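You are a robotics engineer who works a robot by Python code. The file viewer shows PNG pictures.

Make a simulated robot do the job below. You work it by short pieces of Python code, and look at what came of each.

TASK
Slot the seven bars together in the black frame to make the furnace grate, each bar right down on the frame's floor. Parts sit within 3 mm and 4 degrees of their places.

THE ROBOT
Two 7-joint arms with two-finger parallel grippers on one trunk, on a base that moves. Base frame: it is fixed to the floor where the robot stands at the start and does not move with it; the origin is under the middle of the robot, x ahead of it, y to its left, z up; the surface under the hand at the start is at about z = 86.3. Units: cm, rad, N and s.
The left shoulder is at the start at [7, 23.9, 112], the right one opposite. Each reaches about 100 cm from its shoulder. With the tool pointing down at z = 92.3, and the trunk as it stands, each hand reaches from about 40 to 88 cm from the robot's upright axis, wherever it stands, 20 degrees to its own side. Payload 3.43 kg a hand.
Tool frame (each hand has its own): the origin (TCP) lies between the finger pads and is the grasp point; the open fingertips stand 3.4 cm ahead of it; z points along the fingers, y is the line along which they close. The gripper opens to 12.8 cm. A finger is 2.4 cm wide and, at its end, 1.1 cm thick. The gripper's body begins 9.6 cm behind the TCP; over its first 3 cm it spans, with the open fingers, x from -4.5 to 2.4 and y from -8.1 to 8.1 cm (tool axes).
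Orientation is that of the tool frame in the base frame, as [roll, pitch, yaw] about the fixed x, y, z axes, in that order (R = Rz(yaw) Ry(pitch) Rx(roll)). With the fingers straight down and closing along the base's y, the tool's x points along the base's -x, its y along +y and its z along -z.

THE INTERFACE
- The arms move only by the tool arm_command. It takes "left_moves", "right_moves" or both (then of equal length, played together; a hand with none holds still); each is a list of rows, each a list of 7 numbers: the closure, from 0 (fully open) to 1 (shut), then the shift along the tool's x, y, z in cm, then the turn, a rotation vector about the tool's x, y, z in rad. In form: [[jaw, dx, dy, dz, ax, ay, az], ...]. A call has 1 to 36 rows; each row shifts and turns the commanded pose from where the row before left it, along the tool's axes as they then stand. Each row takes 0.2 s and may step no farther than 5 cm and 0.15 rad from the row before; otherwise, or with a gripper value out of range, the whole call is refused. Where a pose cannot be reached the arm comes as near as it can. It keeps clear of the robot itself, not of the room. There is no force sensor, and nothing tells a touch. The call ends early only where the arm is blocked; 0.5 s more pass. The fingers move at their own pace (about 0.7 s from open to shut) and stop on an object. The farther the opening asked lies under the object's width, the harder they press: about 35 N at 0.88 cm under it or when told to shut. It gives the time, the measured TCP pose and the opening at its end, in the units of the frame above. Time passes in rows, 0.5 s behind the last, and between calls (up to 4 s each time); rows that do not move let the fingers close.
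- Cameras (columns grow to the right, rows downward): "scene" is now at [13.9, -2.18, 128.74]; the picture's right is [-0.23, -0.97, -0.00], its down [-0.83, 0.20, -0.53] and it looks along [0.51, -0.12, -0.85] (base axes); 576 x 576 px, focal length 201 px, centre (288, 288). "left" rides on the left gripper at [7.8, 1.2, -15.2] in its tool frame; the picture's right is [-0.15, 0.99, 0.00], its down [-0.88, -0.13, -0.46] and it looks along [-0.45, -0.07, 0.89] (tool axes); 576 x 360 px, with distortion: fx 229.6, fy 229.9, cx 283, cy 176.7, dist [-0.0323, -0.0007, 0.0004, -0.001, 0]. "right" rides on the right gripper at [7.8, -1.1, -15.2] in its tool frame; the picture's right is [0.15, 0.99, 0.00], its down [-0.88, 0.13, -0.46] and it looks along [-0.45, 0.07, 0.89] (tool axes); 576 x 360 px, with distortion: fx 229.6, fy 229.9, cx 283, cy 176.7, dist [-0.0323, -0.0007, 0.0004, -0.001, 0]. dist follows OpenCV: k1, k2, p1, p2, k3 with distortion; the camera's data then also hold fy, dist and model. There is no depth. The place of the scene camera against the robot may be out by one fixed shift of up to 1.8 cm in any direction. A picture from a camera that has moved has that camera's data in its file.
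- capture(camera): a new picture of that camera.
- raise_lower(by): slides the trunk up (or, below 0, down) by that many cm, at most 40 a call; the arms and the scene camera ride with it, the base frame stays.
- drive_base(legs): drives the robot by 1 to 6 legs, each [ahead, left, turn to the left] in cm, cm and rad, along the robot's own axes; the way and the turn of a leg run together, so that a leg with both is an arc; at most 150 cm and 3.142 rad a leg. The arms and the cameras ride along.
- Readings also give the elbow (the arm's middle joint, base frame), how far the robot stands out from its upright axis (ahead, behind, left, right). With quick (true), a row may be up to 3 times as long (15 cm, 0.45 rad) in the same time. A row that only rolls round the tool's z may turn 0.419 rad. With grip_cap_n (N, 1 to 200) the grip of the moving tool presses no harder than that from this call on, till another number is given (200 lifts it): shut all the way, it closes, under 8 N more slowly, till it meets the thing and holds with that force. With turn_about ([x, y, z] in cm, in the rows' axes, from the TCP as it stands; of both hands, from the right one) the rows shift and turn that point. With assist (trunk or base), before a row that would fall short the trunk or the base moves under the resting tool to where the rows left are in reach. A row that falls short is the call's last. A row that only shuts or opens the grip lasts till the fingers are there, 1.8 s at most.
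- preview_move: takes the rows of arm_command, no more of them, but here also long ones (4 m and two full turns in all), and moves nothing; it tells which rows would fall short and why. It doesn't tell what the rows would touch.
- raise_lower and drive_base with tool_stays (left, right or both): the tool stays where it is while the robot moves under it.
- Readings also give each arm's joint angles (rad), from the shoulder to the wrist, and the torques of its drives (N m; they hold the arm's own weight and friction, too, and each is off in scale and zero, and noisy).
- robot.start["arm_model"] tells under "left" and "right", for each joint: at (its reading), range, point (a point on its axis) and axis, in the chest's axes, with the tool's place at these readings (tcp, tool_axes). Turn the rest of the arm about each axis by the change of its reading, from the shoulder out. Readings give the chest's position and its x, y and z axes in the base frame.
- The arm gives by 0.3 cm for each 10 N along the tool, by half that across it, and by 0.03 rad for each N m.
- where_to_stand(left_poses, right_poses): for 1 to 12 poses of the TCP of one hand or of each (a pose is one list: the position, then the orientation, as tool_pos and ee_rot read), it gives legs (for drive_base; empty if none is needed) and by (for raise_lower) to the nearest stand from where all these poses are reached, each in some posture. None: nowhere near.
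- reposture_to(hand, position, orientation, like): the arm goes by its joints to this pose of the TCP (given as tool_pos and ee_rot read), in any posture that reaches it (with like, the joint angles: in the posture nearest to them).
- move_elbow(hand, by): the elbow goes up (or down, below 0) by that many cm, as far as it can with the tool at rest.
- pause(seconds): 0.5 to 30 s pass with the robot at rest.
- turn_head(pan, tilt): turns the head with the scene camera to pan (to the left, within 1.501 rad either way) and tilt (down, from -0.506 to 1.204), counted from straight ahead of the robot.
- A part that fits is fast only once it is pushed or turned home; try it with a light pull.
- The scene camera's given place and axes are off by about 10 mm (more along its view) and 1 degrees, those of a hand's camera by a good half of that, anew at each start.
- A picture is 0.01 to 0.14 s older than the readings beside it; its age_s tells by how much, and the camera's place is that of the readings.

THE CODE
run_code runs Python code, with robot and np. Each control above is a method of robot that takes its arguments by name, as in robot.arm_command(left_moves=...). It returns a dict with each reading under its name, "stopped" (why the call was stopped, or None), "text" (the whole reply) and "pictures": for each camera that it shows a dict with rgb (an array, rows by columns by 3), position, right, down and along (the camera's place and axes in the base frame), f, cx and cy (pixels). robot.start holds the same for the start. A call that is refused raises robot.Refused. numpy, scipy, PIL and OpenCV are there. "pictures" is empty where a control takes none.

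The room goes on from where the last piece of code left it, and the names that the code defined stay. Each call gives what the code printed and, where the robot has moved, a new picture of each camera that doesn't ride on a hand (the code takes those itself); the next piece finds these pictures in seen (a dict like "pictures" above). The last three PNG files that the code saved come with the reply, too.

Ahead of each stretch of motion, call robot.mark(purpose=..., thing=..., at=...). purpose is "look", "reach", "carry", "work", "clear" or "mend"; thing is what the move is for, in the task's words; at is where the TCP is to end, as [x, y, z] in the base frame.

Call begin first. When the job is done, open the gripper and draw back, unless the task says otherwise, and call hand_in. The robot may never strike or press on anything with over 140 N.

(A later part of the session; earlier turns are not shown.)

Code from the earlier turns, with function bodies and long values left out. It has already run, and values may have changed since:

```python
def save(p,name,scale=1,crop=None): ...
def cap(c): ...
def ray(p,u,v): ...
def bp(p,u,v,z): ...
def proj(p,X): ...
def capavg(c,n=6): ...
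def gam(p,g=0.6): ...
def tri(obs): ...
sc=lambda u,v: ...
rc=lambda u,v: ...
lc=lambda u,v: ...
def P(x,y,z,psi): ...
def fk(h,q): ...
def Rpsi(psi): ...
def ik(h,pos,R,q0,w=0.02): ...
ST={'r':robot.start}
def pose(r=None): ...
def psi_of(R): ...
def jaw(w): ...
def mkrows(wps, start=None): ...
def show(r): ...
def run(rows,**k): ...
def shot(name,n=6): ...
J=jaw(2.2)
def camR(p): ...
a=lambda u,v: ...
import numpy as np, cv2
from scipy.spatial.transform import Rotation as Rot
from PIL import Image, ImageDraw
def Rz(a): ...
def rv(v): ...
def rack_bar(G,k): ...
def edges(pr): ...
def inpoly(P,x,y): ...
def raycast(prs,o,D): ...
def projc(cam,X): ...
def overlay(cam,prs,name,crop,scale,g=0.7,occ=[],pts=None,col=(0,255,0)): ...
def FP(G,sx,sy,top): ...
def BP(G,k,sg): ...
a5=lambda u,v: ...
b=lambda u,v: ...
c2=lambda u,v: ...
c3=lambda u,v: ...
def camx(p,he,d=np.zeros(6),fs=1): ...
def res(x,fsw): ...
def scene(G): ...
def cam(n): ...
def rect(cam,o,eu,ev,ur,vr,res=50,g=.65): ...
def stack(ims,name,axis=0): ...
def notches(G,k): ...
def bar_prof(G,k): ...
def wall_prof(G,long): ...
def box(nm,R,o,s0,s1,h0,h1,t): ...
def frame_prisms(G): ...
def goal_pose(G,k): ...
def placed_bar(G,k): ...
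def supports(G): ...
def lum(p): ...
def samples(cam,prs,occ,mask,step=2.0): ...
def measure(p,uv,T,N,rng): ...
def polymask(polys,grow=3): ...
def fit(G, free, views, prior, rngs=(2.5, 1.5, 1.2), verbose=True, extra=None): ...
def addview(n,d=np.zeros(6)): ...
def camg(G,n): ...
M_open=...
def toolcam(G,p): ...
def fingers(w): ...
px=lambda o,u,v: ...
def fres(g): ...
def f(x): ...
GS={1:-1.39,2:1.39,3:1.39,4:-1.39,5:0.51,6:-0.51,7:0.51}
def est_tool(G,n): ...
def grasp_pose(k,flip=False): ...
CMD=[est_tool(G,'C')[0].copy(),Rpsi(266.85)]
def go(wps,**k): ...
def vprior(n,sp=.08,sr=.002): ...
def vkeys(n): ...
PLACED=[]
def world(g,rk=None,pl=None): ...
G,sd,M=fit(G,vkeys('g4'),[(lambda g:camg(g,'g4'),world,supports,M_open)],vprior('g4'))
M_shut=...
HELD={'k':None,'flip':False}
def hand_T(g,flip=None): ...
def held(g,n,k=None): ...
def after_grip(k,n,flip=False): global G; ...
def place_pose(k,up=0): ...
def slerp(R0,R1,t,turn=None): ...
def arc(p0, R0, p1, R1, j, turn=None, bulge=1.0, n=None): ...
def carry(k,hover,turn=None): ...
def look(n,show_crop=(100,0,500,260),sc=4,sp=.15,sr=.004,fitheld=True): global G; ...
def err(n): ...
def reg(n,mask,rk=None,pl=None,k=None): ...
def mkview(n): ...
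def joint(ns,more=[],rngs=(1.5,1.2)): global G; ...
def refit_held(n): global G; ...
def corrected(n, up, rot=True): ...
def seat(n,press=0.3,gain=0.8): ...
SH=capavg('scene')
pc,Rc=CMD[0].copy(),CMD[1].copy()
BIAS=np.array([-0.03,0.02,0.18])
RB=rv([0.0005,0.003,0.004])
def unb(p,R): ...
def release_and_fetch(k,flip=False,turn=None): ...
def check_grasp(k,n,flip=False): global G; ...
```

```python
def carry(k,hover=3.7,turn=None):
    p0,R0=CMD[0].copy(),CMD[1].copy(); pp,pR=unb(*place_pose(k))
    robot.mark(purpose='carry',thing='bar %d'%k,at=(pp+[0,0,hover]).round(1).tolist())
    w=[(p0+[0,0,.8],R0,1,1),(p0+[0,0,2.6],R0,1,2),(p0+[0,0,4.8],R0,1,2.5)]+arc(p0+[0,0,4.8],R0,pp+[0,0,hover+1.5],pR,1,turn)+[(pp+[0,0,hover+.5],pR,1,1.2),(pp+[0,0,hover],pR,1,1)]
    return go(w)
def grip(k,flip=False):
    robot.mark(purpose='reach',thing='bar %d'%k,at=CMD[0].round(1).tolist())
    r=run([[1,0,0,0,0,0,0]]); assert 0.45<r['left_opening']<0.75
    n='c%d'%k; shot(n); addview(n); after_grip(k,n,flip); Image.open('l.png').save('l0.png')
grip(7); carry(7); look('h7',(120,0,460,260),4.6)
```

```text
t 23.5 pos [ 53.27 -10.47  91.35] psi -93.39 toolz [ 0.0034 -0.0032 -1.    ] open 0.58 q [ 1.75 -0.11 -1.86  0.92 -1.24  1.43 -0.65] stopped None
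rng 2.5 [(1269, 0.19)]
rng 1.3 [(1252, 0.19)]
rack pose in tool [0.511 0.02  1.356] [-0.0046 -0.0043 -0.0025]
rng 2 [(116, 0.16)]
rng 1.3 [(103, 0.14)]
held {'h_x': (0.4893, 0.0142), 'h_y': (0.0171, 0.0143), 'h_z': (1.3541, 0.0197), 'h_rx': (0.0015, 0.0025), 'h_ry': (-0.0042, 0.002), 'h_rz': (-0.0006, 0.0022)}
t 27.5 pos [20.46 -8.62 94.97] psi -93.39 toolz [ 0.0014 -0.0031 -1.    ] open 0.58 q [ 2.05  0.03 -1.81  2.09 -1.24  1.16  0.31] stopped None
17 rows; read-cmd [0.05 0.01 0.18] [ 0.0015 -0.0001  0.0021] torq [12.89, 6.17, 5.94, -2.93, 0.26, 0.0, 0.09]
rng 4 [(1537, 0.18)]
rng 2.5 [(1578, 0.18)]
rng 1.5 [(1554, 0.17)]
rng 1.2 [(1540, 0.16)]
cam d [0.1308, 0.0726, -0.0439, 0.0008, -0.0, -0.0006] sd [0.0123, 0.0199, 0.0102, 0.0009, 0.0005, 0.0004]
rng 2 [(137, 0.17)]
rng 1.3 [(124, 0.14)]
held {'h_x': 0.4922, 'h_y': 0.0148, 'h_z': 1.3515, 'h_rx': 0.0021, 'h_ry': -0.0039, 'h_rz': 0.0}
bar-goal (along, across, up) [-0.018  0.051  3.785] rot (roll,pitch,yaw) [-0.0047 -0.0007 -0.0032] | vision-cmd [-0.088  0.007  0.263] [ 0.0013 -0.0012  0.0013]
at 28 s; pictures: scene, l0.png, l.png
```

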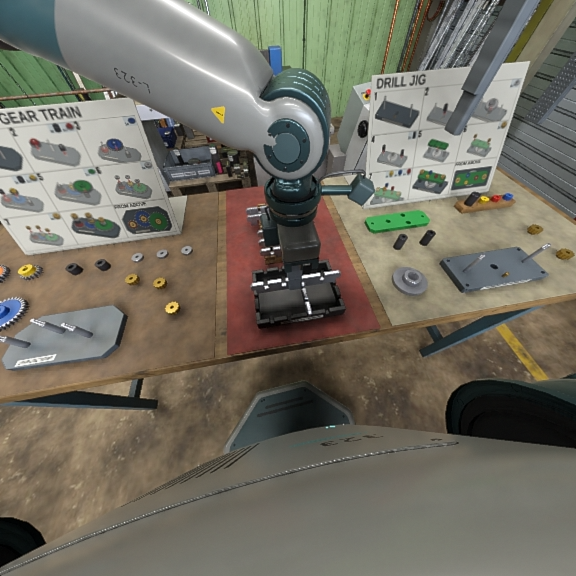

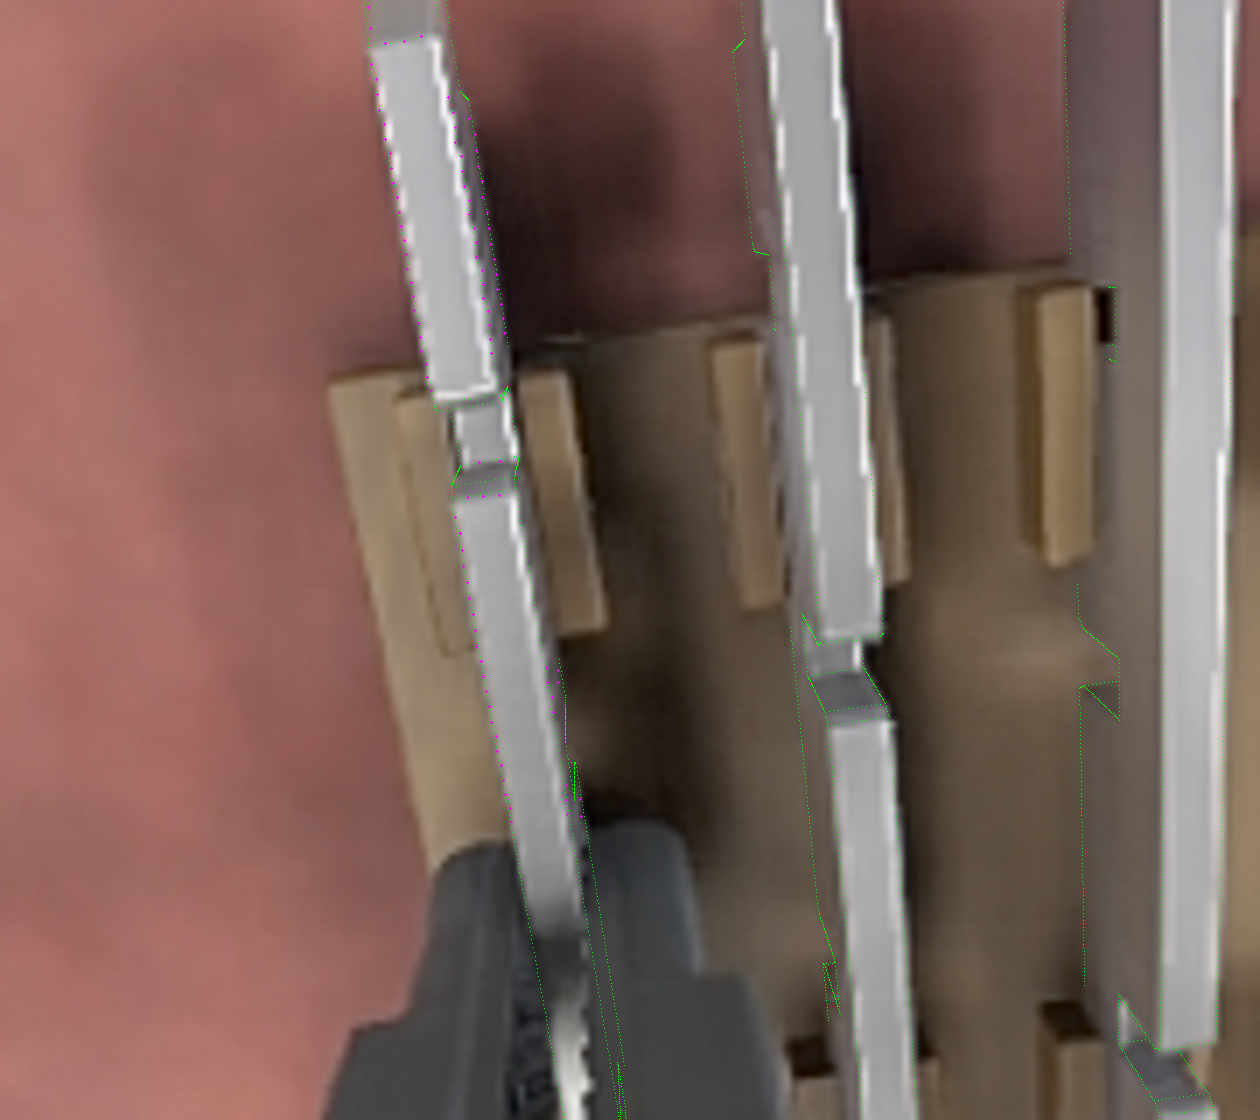

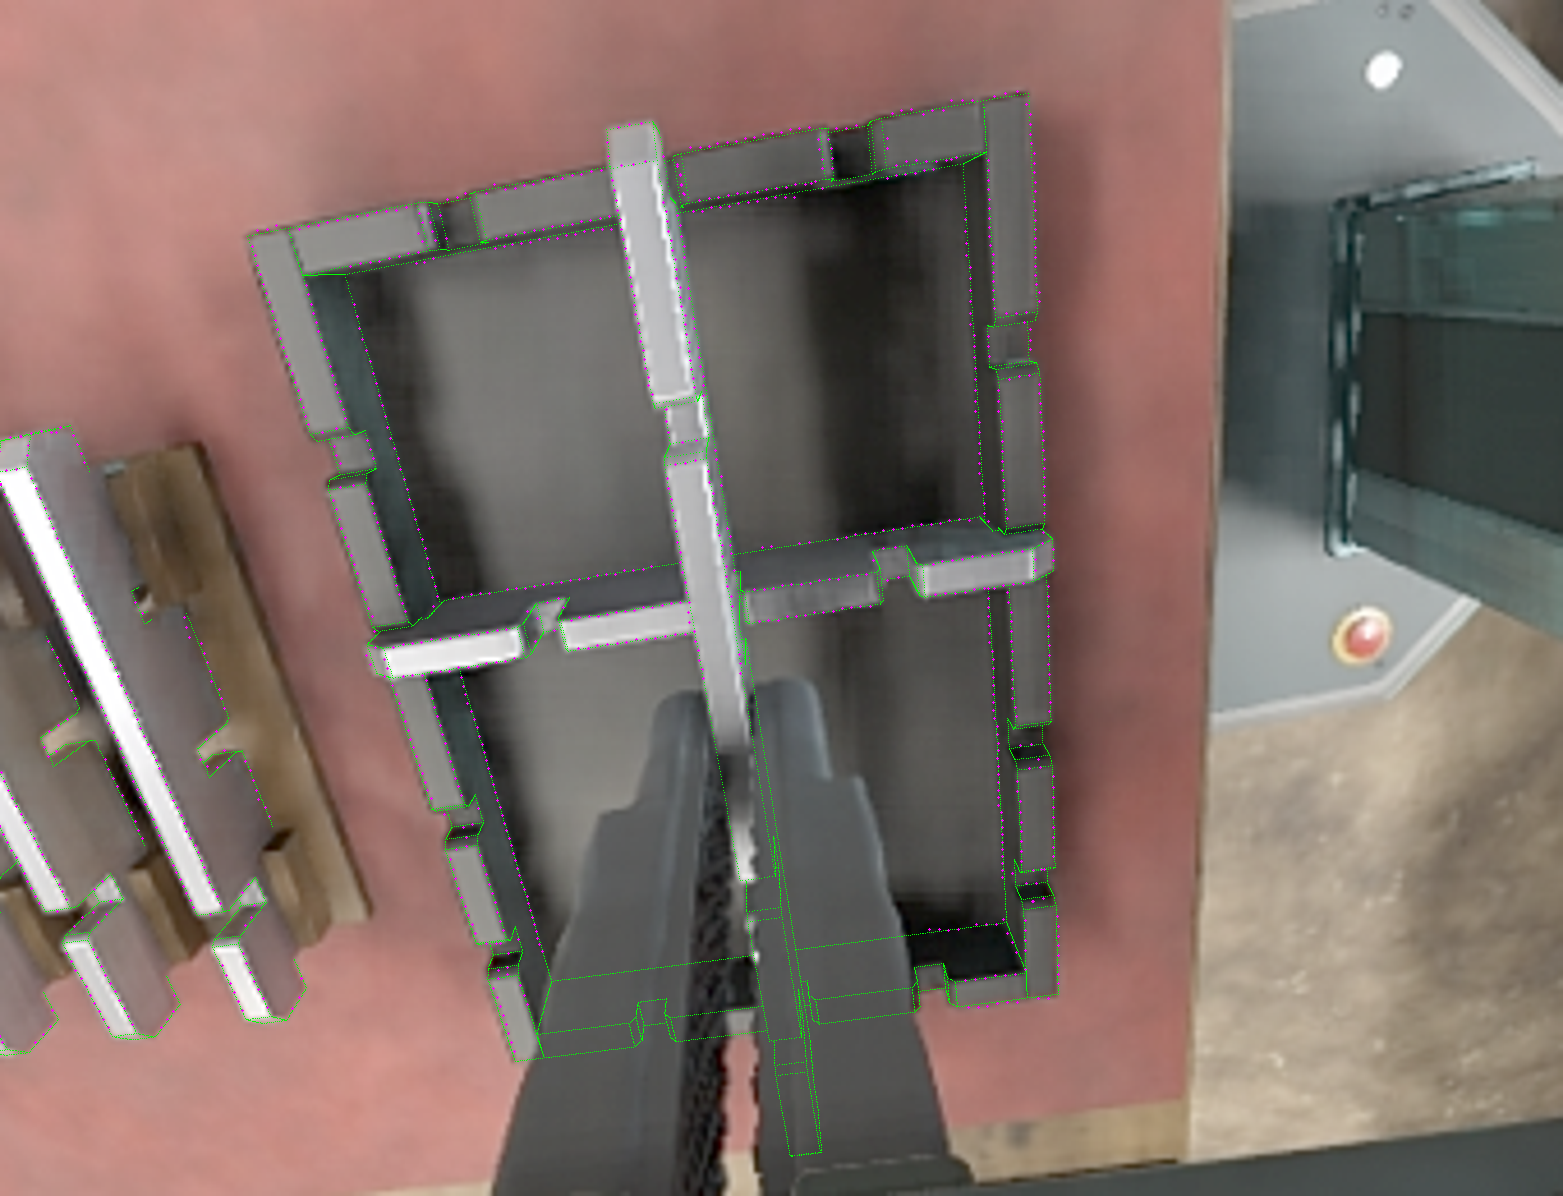

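```python
def fit_placed(n,mask=M_shut,occ=None,show=True):
    global G
    ks=[c+str(k) for k in PLACED for c in ('ps','pt','ph')]
    for q in ks: G.setdefault(q,0.04 if q[1]=='h' else 0.0)
    pr={q:(G[q],.02 if q[1]=='h' else .06) for q in ks}; pr.update(vprior(n,.15,.004))
    G,sd,M=fit(G,ks+vkeys(n),[(lambda g:camg(g,n),world,lambda g:supports(g)+([held(g,n)] if HELD['k'] else []),mask)],pr,rngs=(1.3,),verbose=False)
    print({k:[round(G[c+str(k)],3) for c in ('ps','pt','ph')] for k in PLACED})
def insert(n):
    k=HELD['k']
    p1,R1=corrected(n,0,rot=False)
    e,w=err(n)
    if np.abs(w).max()>0.006: R1=corrected(n,0)[1]
    robot.mark(purpose='work',thing='bar %d'%k,at=p1.round(1).tolist())
    z0=pose()[0][2]-CMD[0][2]
    go([(p1+[0,0,3.1],R1,1,.8),(p1+[0,0,2.2],R1,1,.9),(p1+[0,0,1.0],R1,1,.4)])
    e,w=look('m%d'%k,(140,10,440,250),5)
    if e[2]>1.2 or abs(w[1])>0.012: print('NOT IN'); return False
    p2,R2=corrected('m%d'%k,0,rot=False); p2[:2]=CMD[0][:2]+0.7*(p2[:2]-CMD[0][:2])
    go([(p2+[0,0,-.3],R2,1,.45)])
    e,w=look('s%d'%k,(140,10,440,250),5); return e[2]<0.12
fit_placed('h7'); print(insert('h7'))
SH=capavg('scene'); save(gam(SH,.6),'s.png',10,(245,240,355,335))
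```

```text
{4: [-0.026, 0.011, 0.045]}
bar-goal (along, across, up) [-0.017  0.05   3.785] rot (roll,pitch,yaw) [-0.0047 -0.0007 -0.0033] | vision-cmd [-0.088  0.008  0.263] [ 0.0012 -0.0012  0.0013]
t 29.0 pos [20.48 -8.8  92.3 ] psi -93.39 toolz [ 0.0014 -0.0031 -1.    ] open 0.58 q [ 2.01  0.01 -1.85  2.1  -1.31  1.13  0.34] stopped None
5 rows; read-cmd [ 0.01 -0.19  0.29] [ 0.0015 -0.0001  0.0021] torq [13.09, 4.59, 6.0, -2.78, 0.23, -0.01, 0.08]
rng 4 [(1655, 0.2)]
rng 2.5 [(1657, 0.2)]
rng 1.5 [(1618, 0.18)]
rng 1.2 [(1603, 0.18)]
cam d [0.0303, 0.1307, -0.0502, 0.0014, 0.0007, 0.0003] sd [0.0111, 0.0146, 0.0081, 0.0007, 0.0005, 0.0003]
rng 2 [(127, 0.17)]
rng 1.3 [(124, 0.17)]
held {'h_x': 0.4922, 'h_y': 0.0123, 'h_z': 1.3507, 'h_rx': 0.0017, 'h_ry': -0.0038, 'h_rz': 0.0007}
bar-goal (along, across, up) [-0.044  0.014  0.982] rot (roll,pitch,yaw) [-0.0034 -0.0002 -0.0039] | vision-cmd [-0.11  -0.035  0.244] [ 0.0009 -0.0002  0.0014]
t 29.9 pos [20.57 -8.65 91.28] psi -93.28 toolz [ 0.0054 -0.0033 -1.    ] open 0.58 q [ 2.    0.   -1.87  2.1  -1.33  1.11  0.35] stopped None
3 rows; read-cmd [ 0.09 -0.07  0.55] [ 0.0013 -0.0041  0.0041] torq [11.52, 2.2, 2.96, -2.28, 0.58, 0.35, -0.01]
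rng 4 [(1736, 0.24)]
rng 2.5 [(1752, 0.2)]
rng 1.5 [(1726, 0.19)]
rng 1.2 [(1718, 0.18)]
cam d [0.1615, -0.0886, 0.0214, -0.0, 0.0008, -0.0009] sd [0.01, 0.0132, 0.007, 0.0007, 0.0005, 0.0003]
rng 2 [(130, 0.19)]
rng 1.3 [(125, 0.18)]
held {'h_x': 0.4923, 'h_y': 0.0111, 'h_z': 1.3505, 'h_rx': 0.0017, 'h_ry': -0.0038, 'h_rz': 0.0007}
bar-goal (along, across, up) [-0.005 -0.023  0.07 ] rot (roll,pitch,yaw) [-0.0041  0.     -0.0009] | vision-cmd [-0.089 -0.028  0.614] [ 0.0006 -0.0009  0.0043]
True
at 30 s; pictures: scene, l.png, s.png
```

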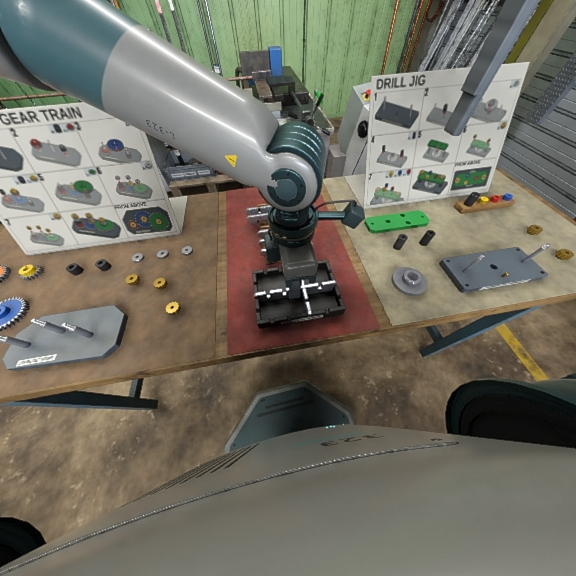

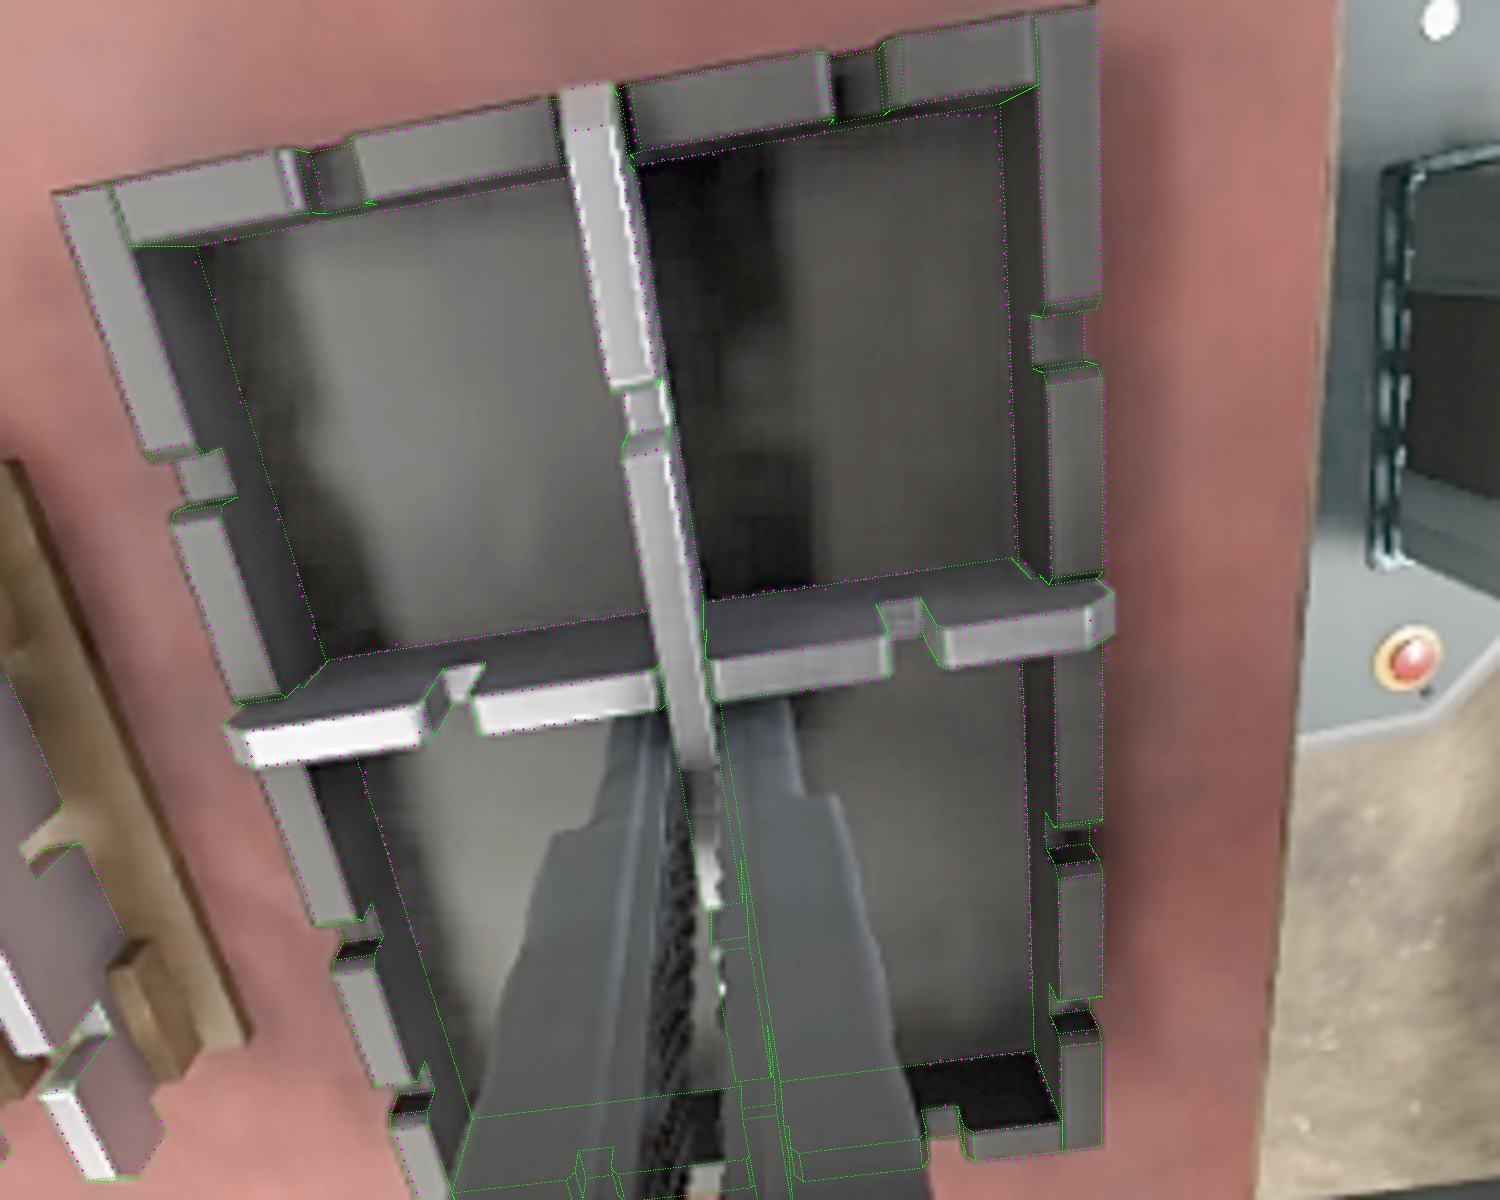

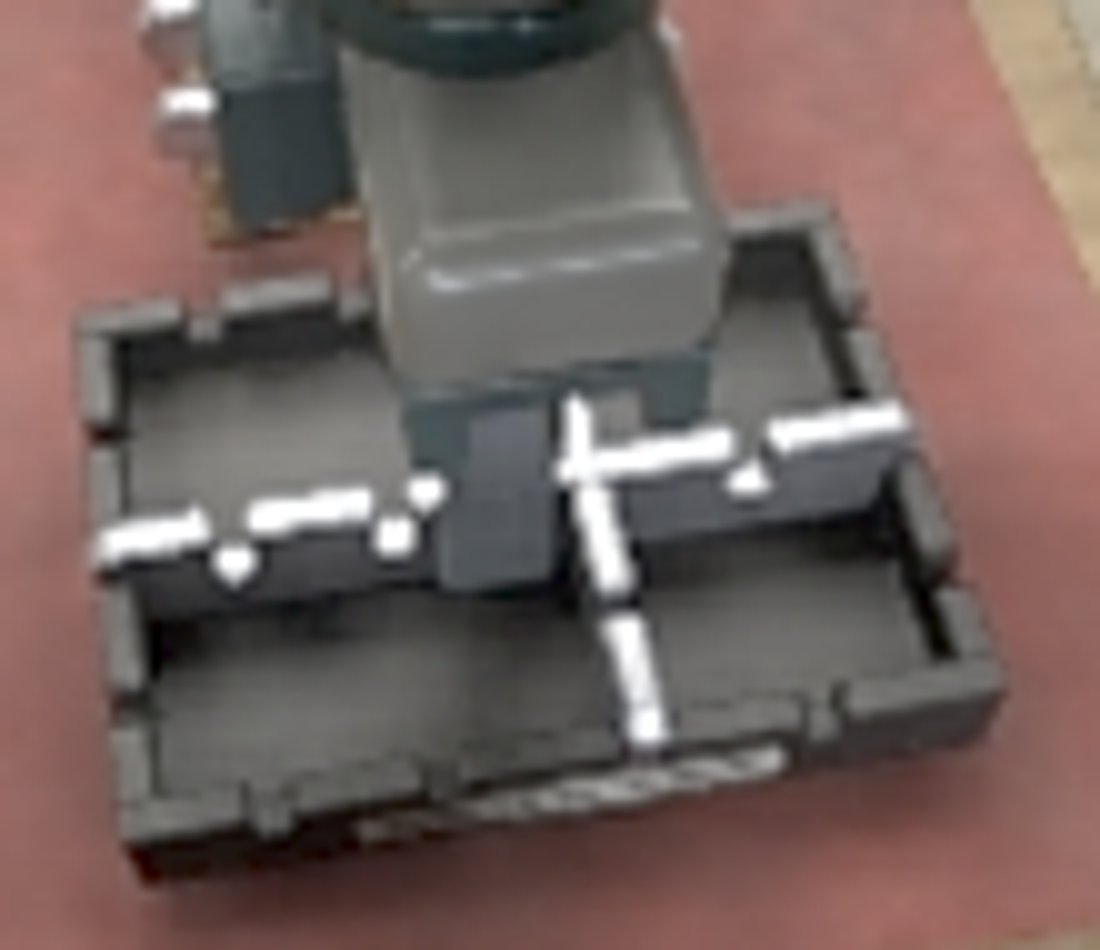

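```python
G.update(ps7=0.0,pt7=-0.02,ph7=0.05)
d=release_and_fetch(2)
```

```text
t 31.0 pos [20.39 -8.59 91.14] psi -93.33 toolz [-0.0017 -0.0019 -1.    ] open 2.19 q [ 2.    0.   -1.87  2.1  -1.33  1.11  0.35] stopped None
t 34.0 pos [36.18 -8.65 91.47] psi -93.33 toolz [ 5.e-04 -2.e-03 -1.e+00] open 2.19 q [ 1.89  0.07 -1.9   1.68 -1.27  1.25 -0.11] stopped None
12 rows; read-cmd [-0.07 -0.02  0.27] [-0.0015  0.0025  0.0015] torq [15.69, 2.41, 6.32, -2.48, 0.29, 0.03, 0.07]
rng 4 [(2335, 0.19)]
rng 2.5 [(2305, 0.18)]
rng 1.3 [(2274, 0.18)]
tool - grasp pose [-0.076  0.008  0.017] [-0.0022 -0.0013 -0.0012]
at 34 s; pictures: scene, l.png
```

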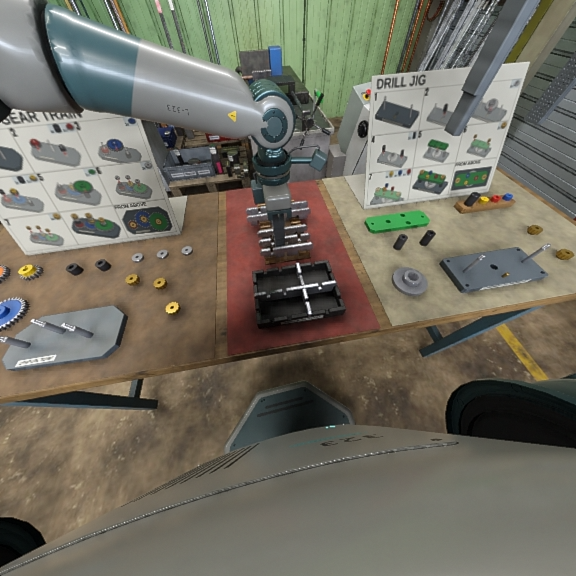

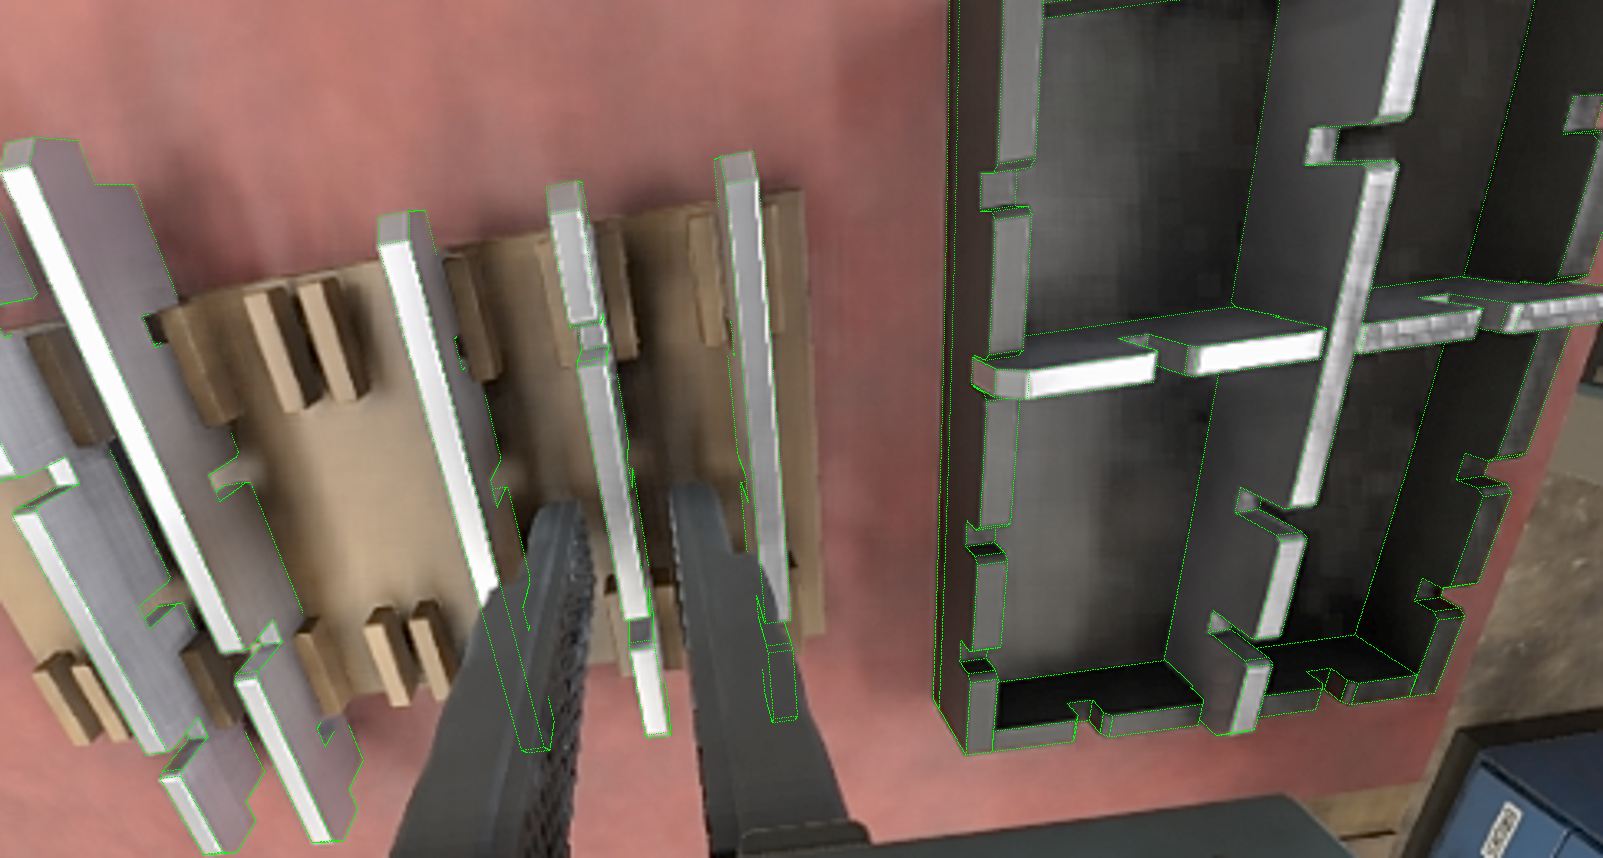

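```python
grip(2); print(psi_of(place_pose(2)[1]),place_pose(2)[0]); carry(2); look('h2',(100,0,500,260),4); fit_placed('h2'); err('h2')
```

```text
t 34.6 pos [36.22 -8.62 91.47] psi -93.33 toolz [-0.0017 -0.0019 -1.    ] open 0.57 q [ 1.89  0.07 -1.9   1.68 -1.27  1.25 -0.12] stopped None
rng 2.5 [(2215, 0.2)]
rng 1.3 [(2197, 0.19)]
rack pose in tool [ 1.431 -0.046  1.408] [-0.0007 -0.0012 -0.0011]
rng 2 [(74, 0.19)]
rng 1.3 [(63, 0.13)]
held {'h_x': (1.4386, 0.0134), 'h_y': (0.018, 0.0135), 'h_z': (1.4084, 0.0198), 'h_rx': (0.0005, 0.0029), 'h_ry': (-0.0011, 0.002), 'h_rz': (-0.0013, 0.0033)}
176.67525056532995 [22.5322237  -3.03285107 91.32863701]
t 38.8 pos [22.58 -3.09 95.09] psi 176.87 toolz [-7.0e-04  5.6e-03 -1.0e+00] open 0.57 q [ 1.88  0.2  -1.68  2.16 -1.34  1.37 -1.28] stopped None
18 rows; read-cmd [ 0.02 -0.04  0.24] [0.0056 0.0026 0.0074] torq [13.5, 2.26, 5.96, -2.02, 0.31, 0.03, 0.07]
rng 4 [(902, 0.2)]
rng 2.5 [(895, 0.2)]
rng 1.5 [(889, 0.19)]
rng 1.2 [(880, 0.19)]
cam d [0.0503, -0.1489, 0.0019, -0.0025, 0.0013, -0.0007] sd [0.0303, 0.0308, 0.0195, 0.0013, 0.0013, 0.0007]
rng 2 [(102, 0.2)]
rng 1.3 [(99, 0.19)]
held {'h_x': 1.4434, 'h_y': 0.0178, 'h_z': 1.4091, 'h_rx': 0.0011, 'h_ry': -0.0013, 'h_rz': -0.0009}
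bar-goal (along, across, up) [-0.056  0.039  3.692] rot (roll,pitch,yaw) [ 0.0027 -0.0011  0.0044] | vision-cmd [-0.08   0.064  0.173] [0.0038 0.0018 0.0088]
{4: [-0.02, 0.005, 0.043], 7: [0.024, -0.035, 0.05]}
bar-goal (along, across, up) [-0.045  0.052  3.706] rot (roll,pitch,yaw) [0.0028 0.     0.0043] | vision-cmd [-0.067  0.076  0.187] [0.0039 0.0029 0.0087]
at 39 s; pictures: scene, l0.png, l.png
```

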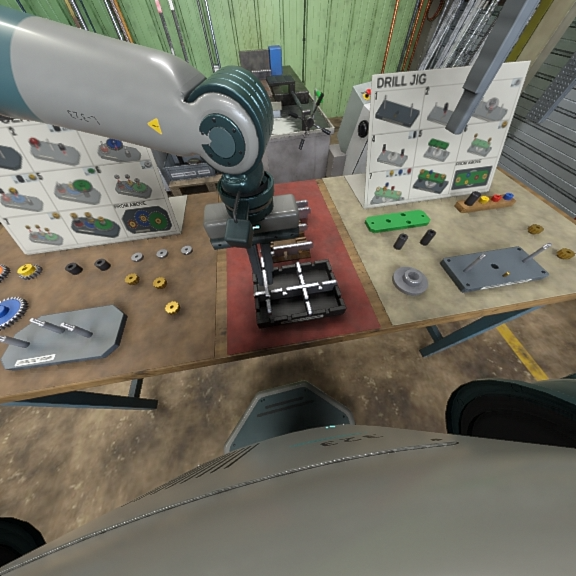

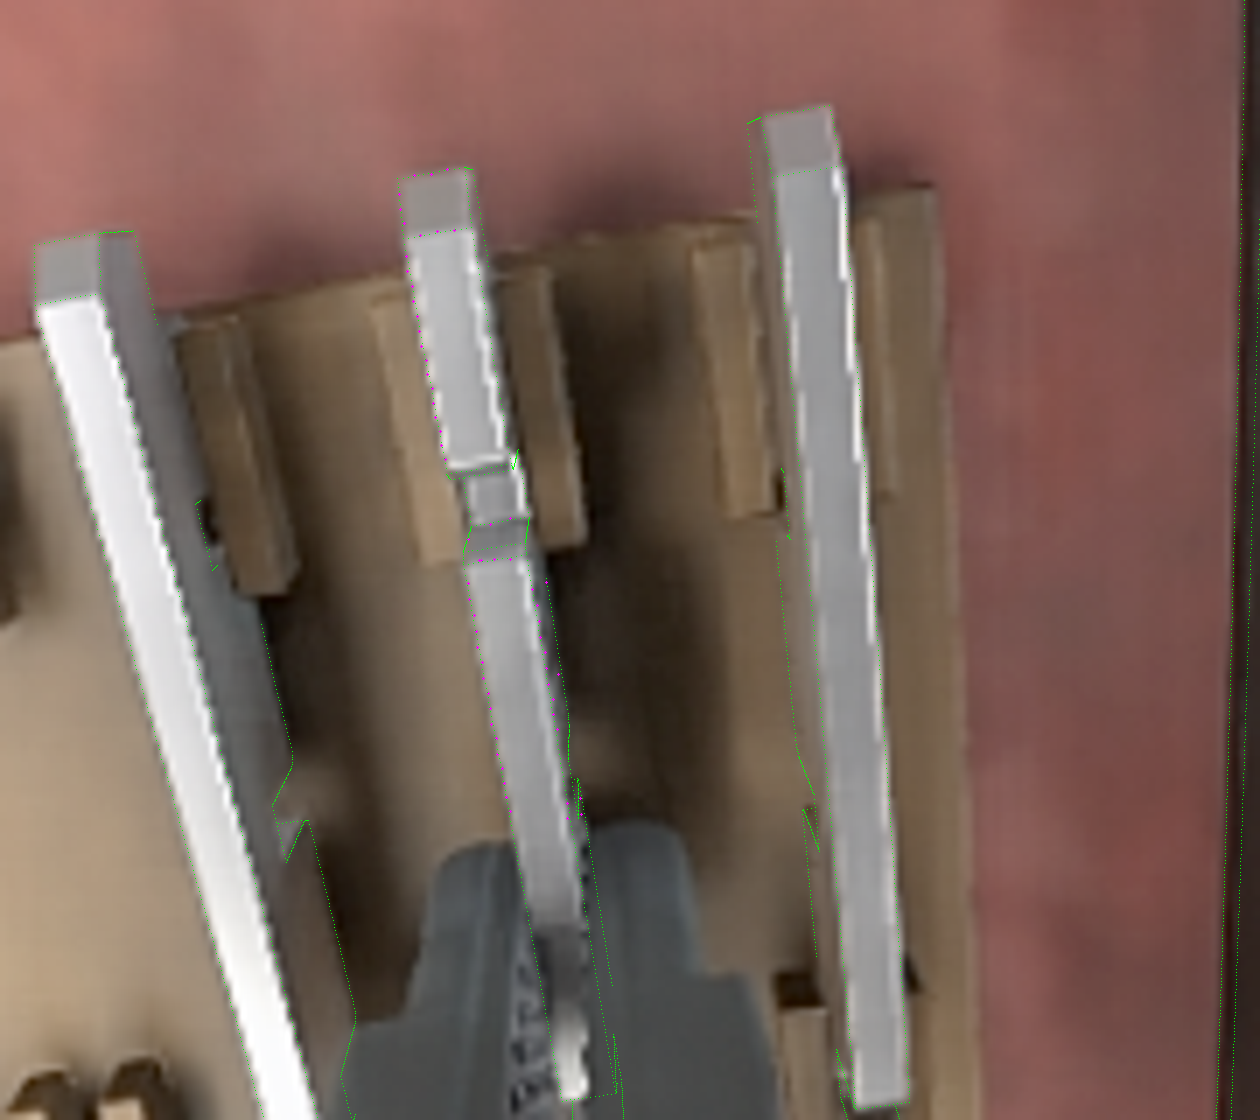

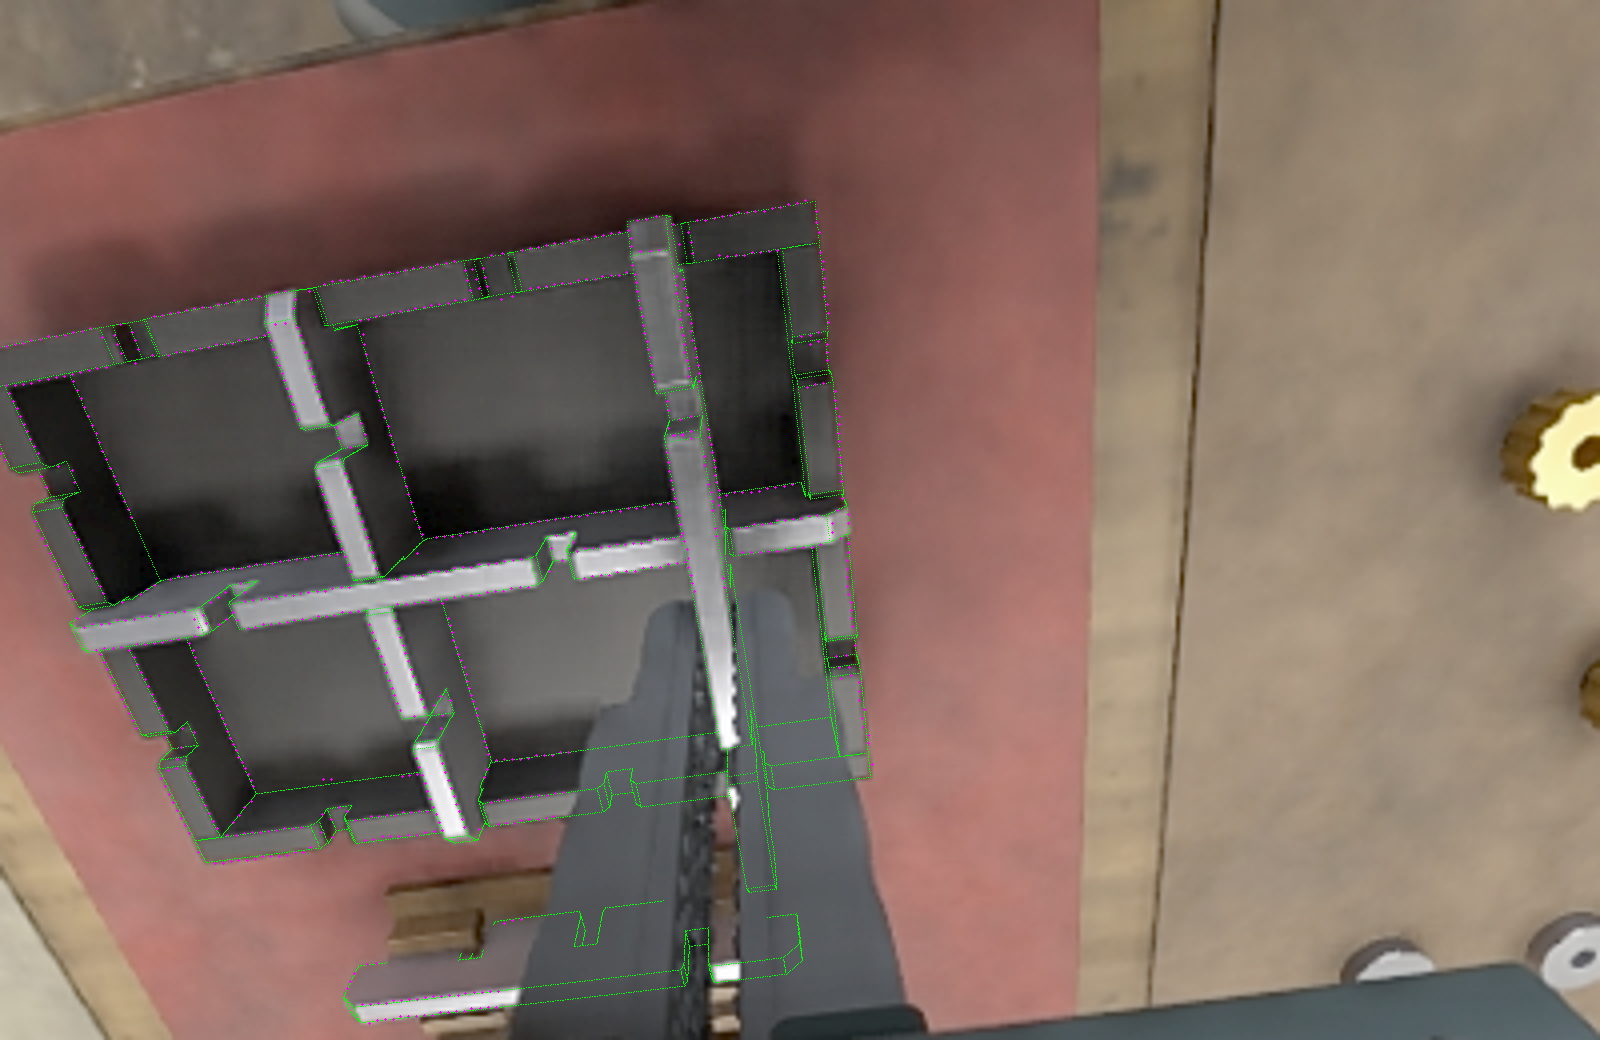

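```python
print(insert('h2'))
SH=capavg('scene'); save(gam(SH,.6),'s.png',10,(235,240,355,335))
```

```text
bar-goal (along, across, up) [-0.045  0.052  3.706] rot (roll,pitch,yaw) [0.0028 0.     0.0043] | vision-cmd [-0.067  0.076  0.187] [0.0039 0.0029 0.0087]
t 40.2 pos [22.54 -3.14 92.4 ] psi 176.87 toolz [-7.0e-04  5.6e-03 -1.0e+00] open 0.57 q [ 1.84  0.19 -1.71  2.17 -1.4   1.35 -1.26] stopped None
5 rows; read-cmd [-0.06 -0.03  0.26] [0.0056 0.0026 0.0074] torq [13.87, 1.93, 6.24, -2.13, 0.47, 0.09, -0.02]
rng 4 [(1066, 0.22)]
rng 2.5 [(1022, 0.21)]
rng 1.5 [(1015, 0.21)]
rng 1.2 [(1006, 0.2)]
cam d [0.0964, -0.0388, -0.0699, 0.002, 0.0018, 0.0022] sd [0.022, 0.0251, 0.0167, 0.0012, 0.0011, 0.0006]
rng 2 [(103, 0.16)]
rng 1.3 [(101, 0.15)]
held {'h_x': 1.4439, 'h_y': 0.0192, 'h_z': 1.4075, 'h_rx': 0.0004, 'h_ry': -0.0012, 'h_rz': -0.0005}
bar-goal (along, across, up) [ 0.003 -0.028  1.043] rot (roll,pitch,yaw) [0.0046 0.0025 0.0021] | vision-cmd [-0.062  0.045  0.224] [0.0051 0.0052 0.0069]
t 41.1 pos [22.49 -3.08 91.38] psi 176.99 toolz [-0.0019  0.0017 -1.    ] open 0.57 q [ 1.82  0.19 -1.73  2.17 -1.42  1.34 -1.25] stopped None
3 rows; read-cmd [-0.11  0.01  0.58] [0.0016 0.0038 0.0094] torq [11.72, 0.7, 3.85, -0.83, 0.73, -0.06, -0.1]
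rng 4 [(1144, 0.25)]
rng 2.5 [(1109, 0.23)]
rng 1.5 [(1088, 0.22)]
rng 1.2 [(1080, 0.22)]
cam d [0.1391, 0.0401, -0.0653, 0.0028, 0.0015, 0.0024] sd [0.0192, 0.022, 0.0147, 0.0011, 0.001, 0.0005]
rng 2 [(100, 0.18)]
rng 1.3 [(100, 0.19)]
held {'h_x': 1.4443, 'h_y': 0.0186, 'h_z': 1.4076, 'h_rx': 0.0006, 'h_ry': -0.0012, 'h_rz': -0.0009}
bar-goal (along, across, up) [-0.002  0.017  0.073] rot (roll,pitch,yaw) [0.0035 0.0026 0.0029] | vision-cmd [-0.06   0.071  0.594] [0.0043 0.0054 0.0073]
True
at 41 s; pictures: scene, l.png, s.png
```

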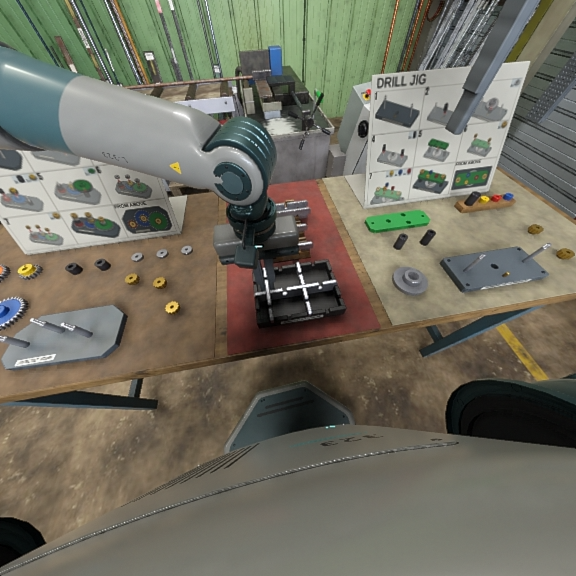

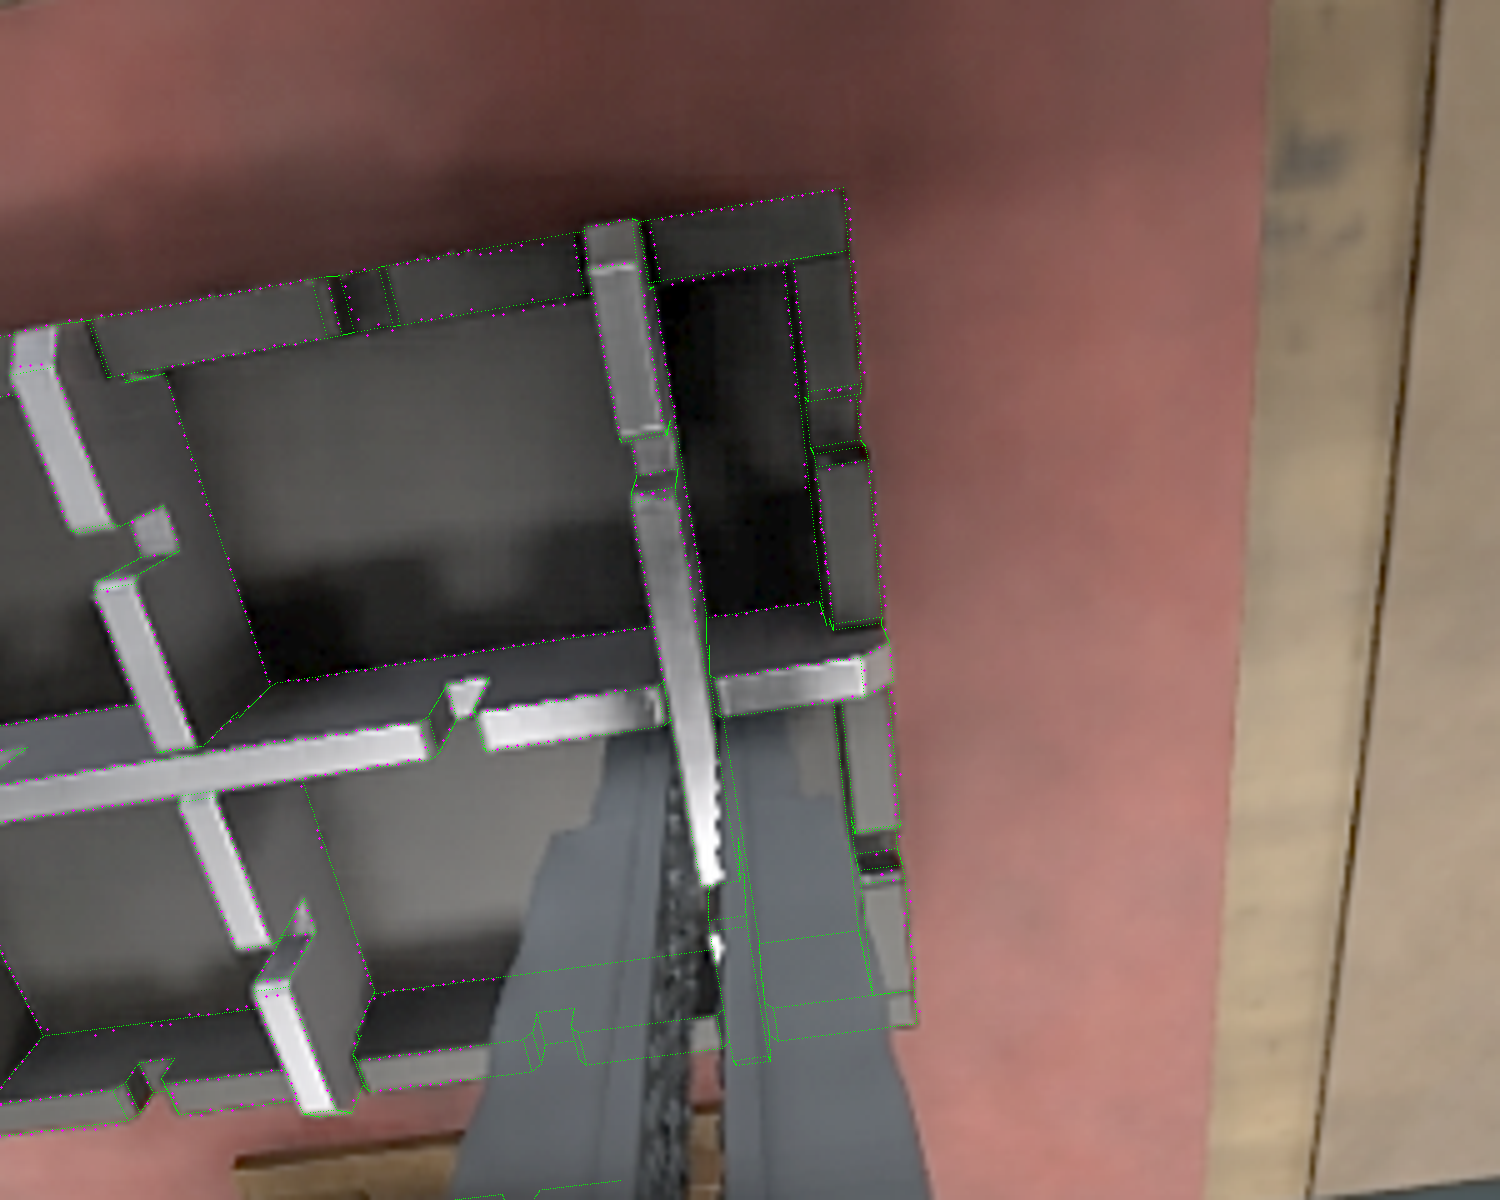

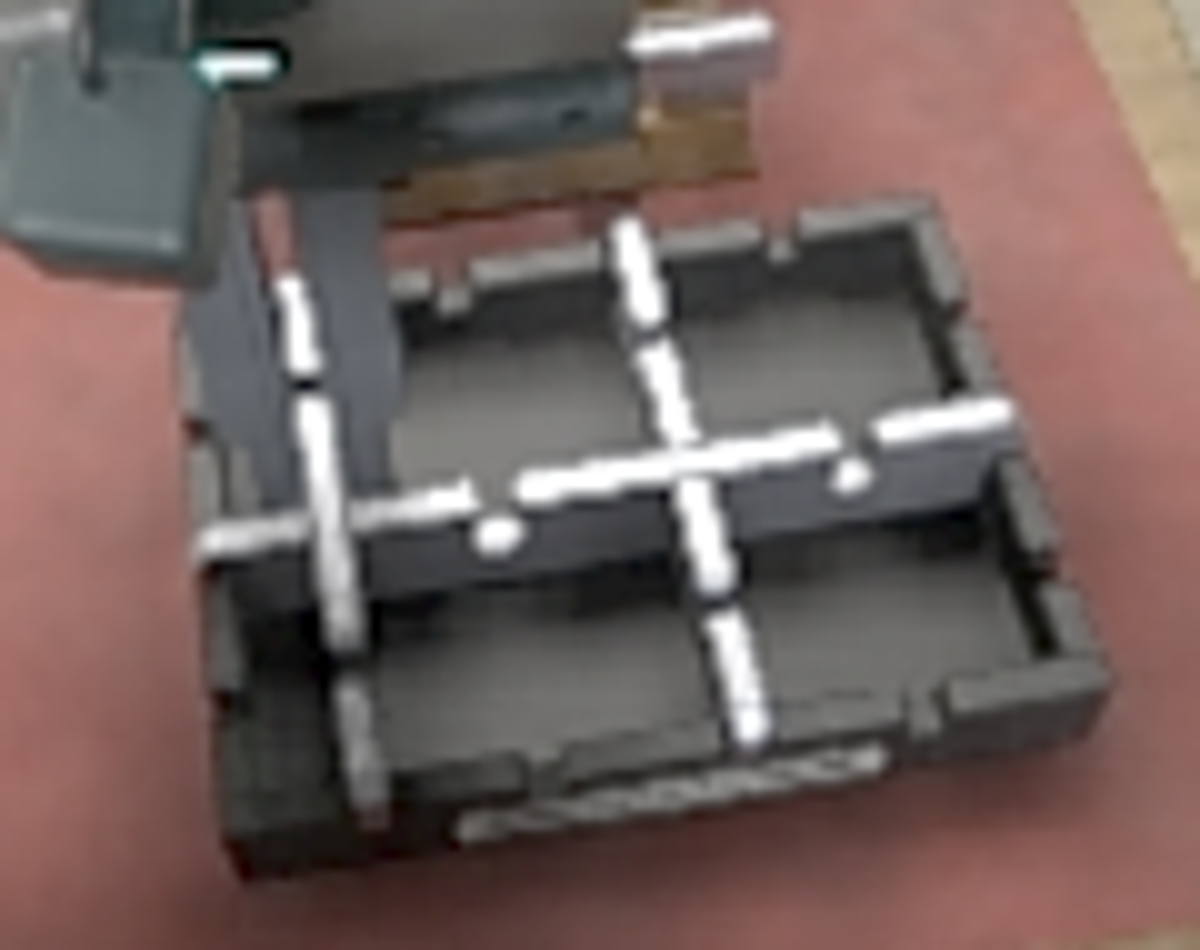

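```python
G.update(ps2=0.0,pt2=0.01,ph2=0.05)
p0,R0=CMD[0].copy(),CMD[1].copy()
def longrows(wps,start):
    p,R=start; rows=[]
    for p1,R1 in wps:
        rows.append([J]+(R.T@(p1-p)).tolist()+Rot.from_matrix(R.T@R1).as_rotvec().tolist()); p,R=p1,R1
    return rows
up=np.array([0,0,5.]); gp,gR=grasp_pose(6); Rg,og=goal_pose(G,6); pp=og+Rg@[GS[6],0,1.39]; mid=(gp+pp)/2
a=266.8
for nm,w in (('a',[(p0+up,R0),(gp+up,Rpsi(a)),(gp,Rpsi(a)),(gp+up,Rpsi(a)),(mid+up,Rpsi(a-90)),(pp+up,Rpsi(a-180)),(pp,Rpsi(a-180))]),
             ('b',[(p0+up,R0),((p0+gp)/2+up,Rpsi(312)),(gp+up,Rpsi(a+180)),(gp,Rpsi(a+180)),(gp+up,Rpsi(a+180)),(mid+up,Rpsi(a+90)),(pp+up,Rpsi(a)),(pp,Rpsi(a))])):
    r=robot.preview_move(left_moves=longrows(w,(p0,R0))); print(nm,r['text'],[k for k in r])
print(ST['r']['text'])
```

```text
a every row is in reach ['stopped', 'text', 'every row is in reach', 'pictures']
b every row is in reach ['stopped', 'text', 'every row is in reach', 'pictures']
time: 41.1
left_tool_pos: [22.49, -3.08, 91.38]
left_ee_rot: [3.14, -0.002, 3.089]
left_opening: 0.57
left_joint angles: [1.824, 0.19, -1.728, 2.169, -1.424, 1.344, -1.251]
left_joint torques: [11.72, 0.7, 3.85, -0.83, 0.73, -0.06, -0.1]
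left_elbow: [31.11, 29.27, 122.44]
right_tool_pos: [26.82, -41.25, 116.81]
right_ee_rot: [3.139, -0.002, -3.141]
right_opening: 12.78
right_joint angles: [-0.161, 2.213, 0.494, 1.932, -0.881, 1.581, -2.562]
right_joint torques: [12.38, 16.34, 7.31, -5.26, -0.09, -0.21, 0.32]
right_elbow: [-3.17, -57.48, 138.5]
left joints allow a turn about the tool's z of: [1.745, -4.887]
trunk travel left (down, up): [-60.2, 33.8]
robot x, y, heading: [-17.32, -0.17, -0.002]
stands out: [56.5, 29.9, 36.2, 66.4]
chest position: [-16.94, -0.17, 111.99]
chest axes: [[1.0, 0.0002, -0.0029], [-0.0002, 1.0, 0.0015], [0.0029, -0.0015, 1.0]]
head pan, tilt: [-0.237, 1.011]
at 41 s; pictures: scene
```

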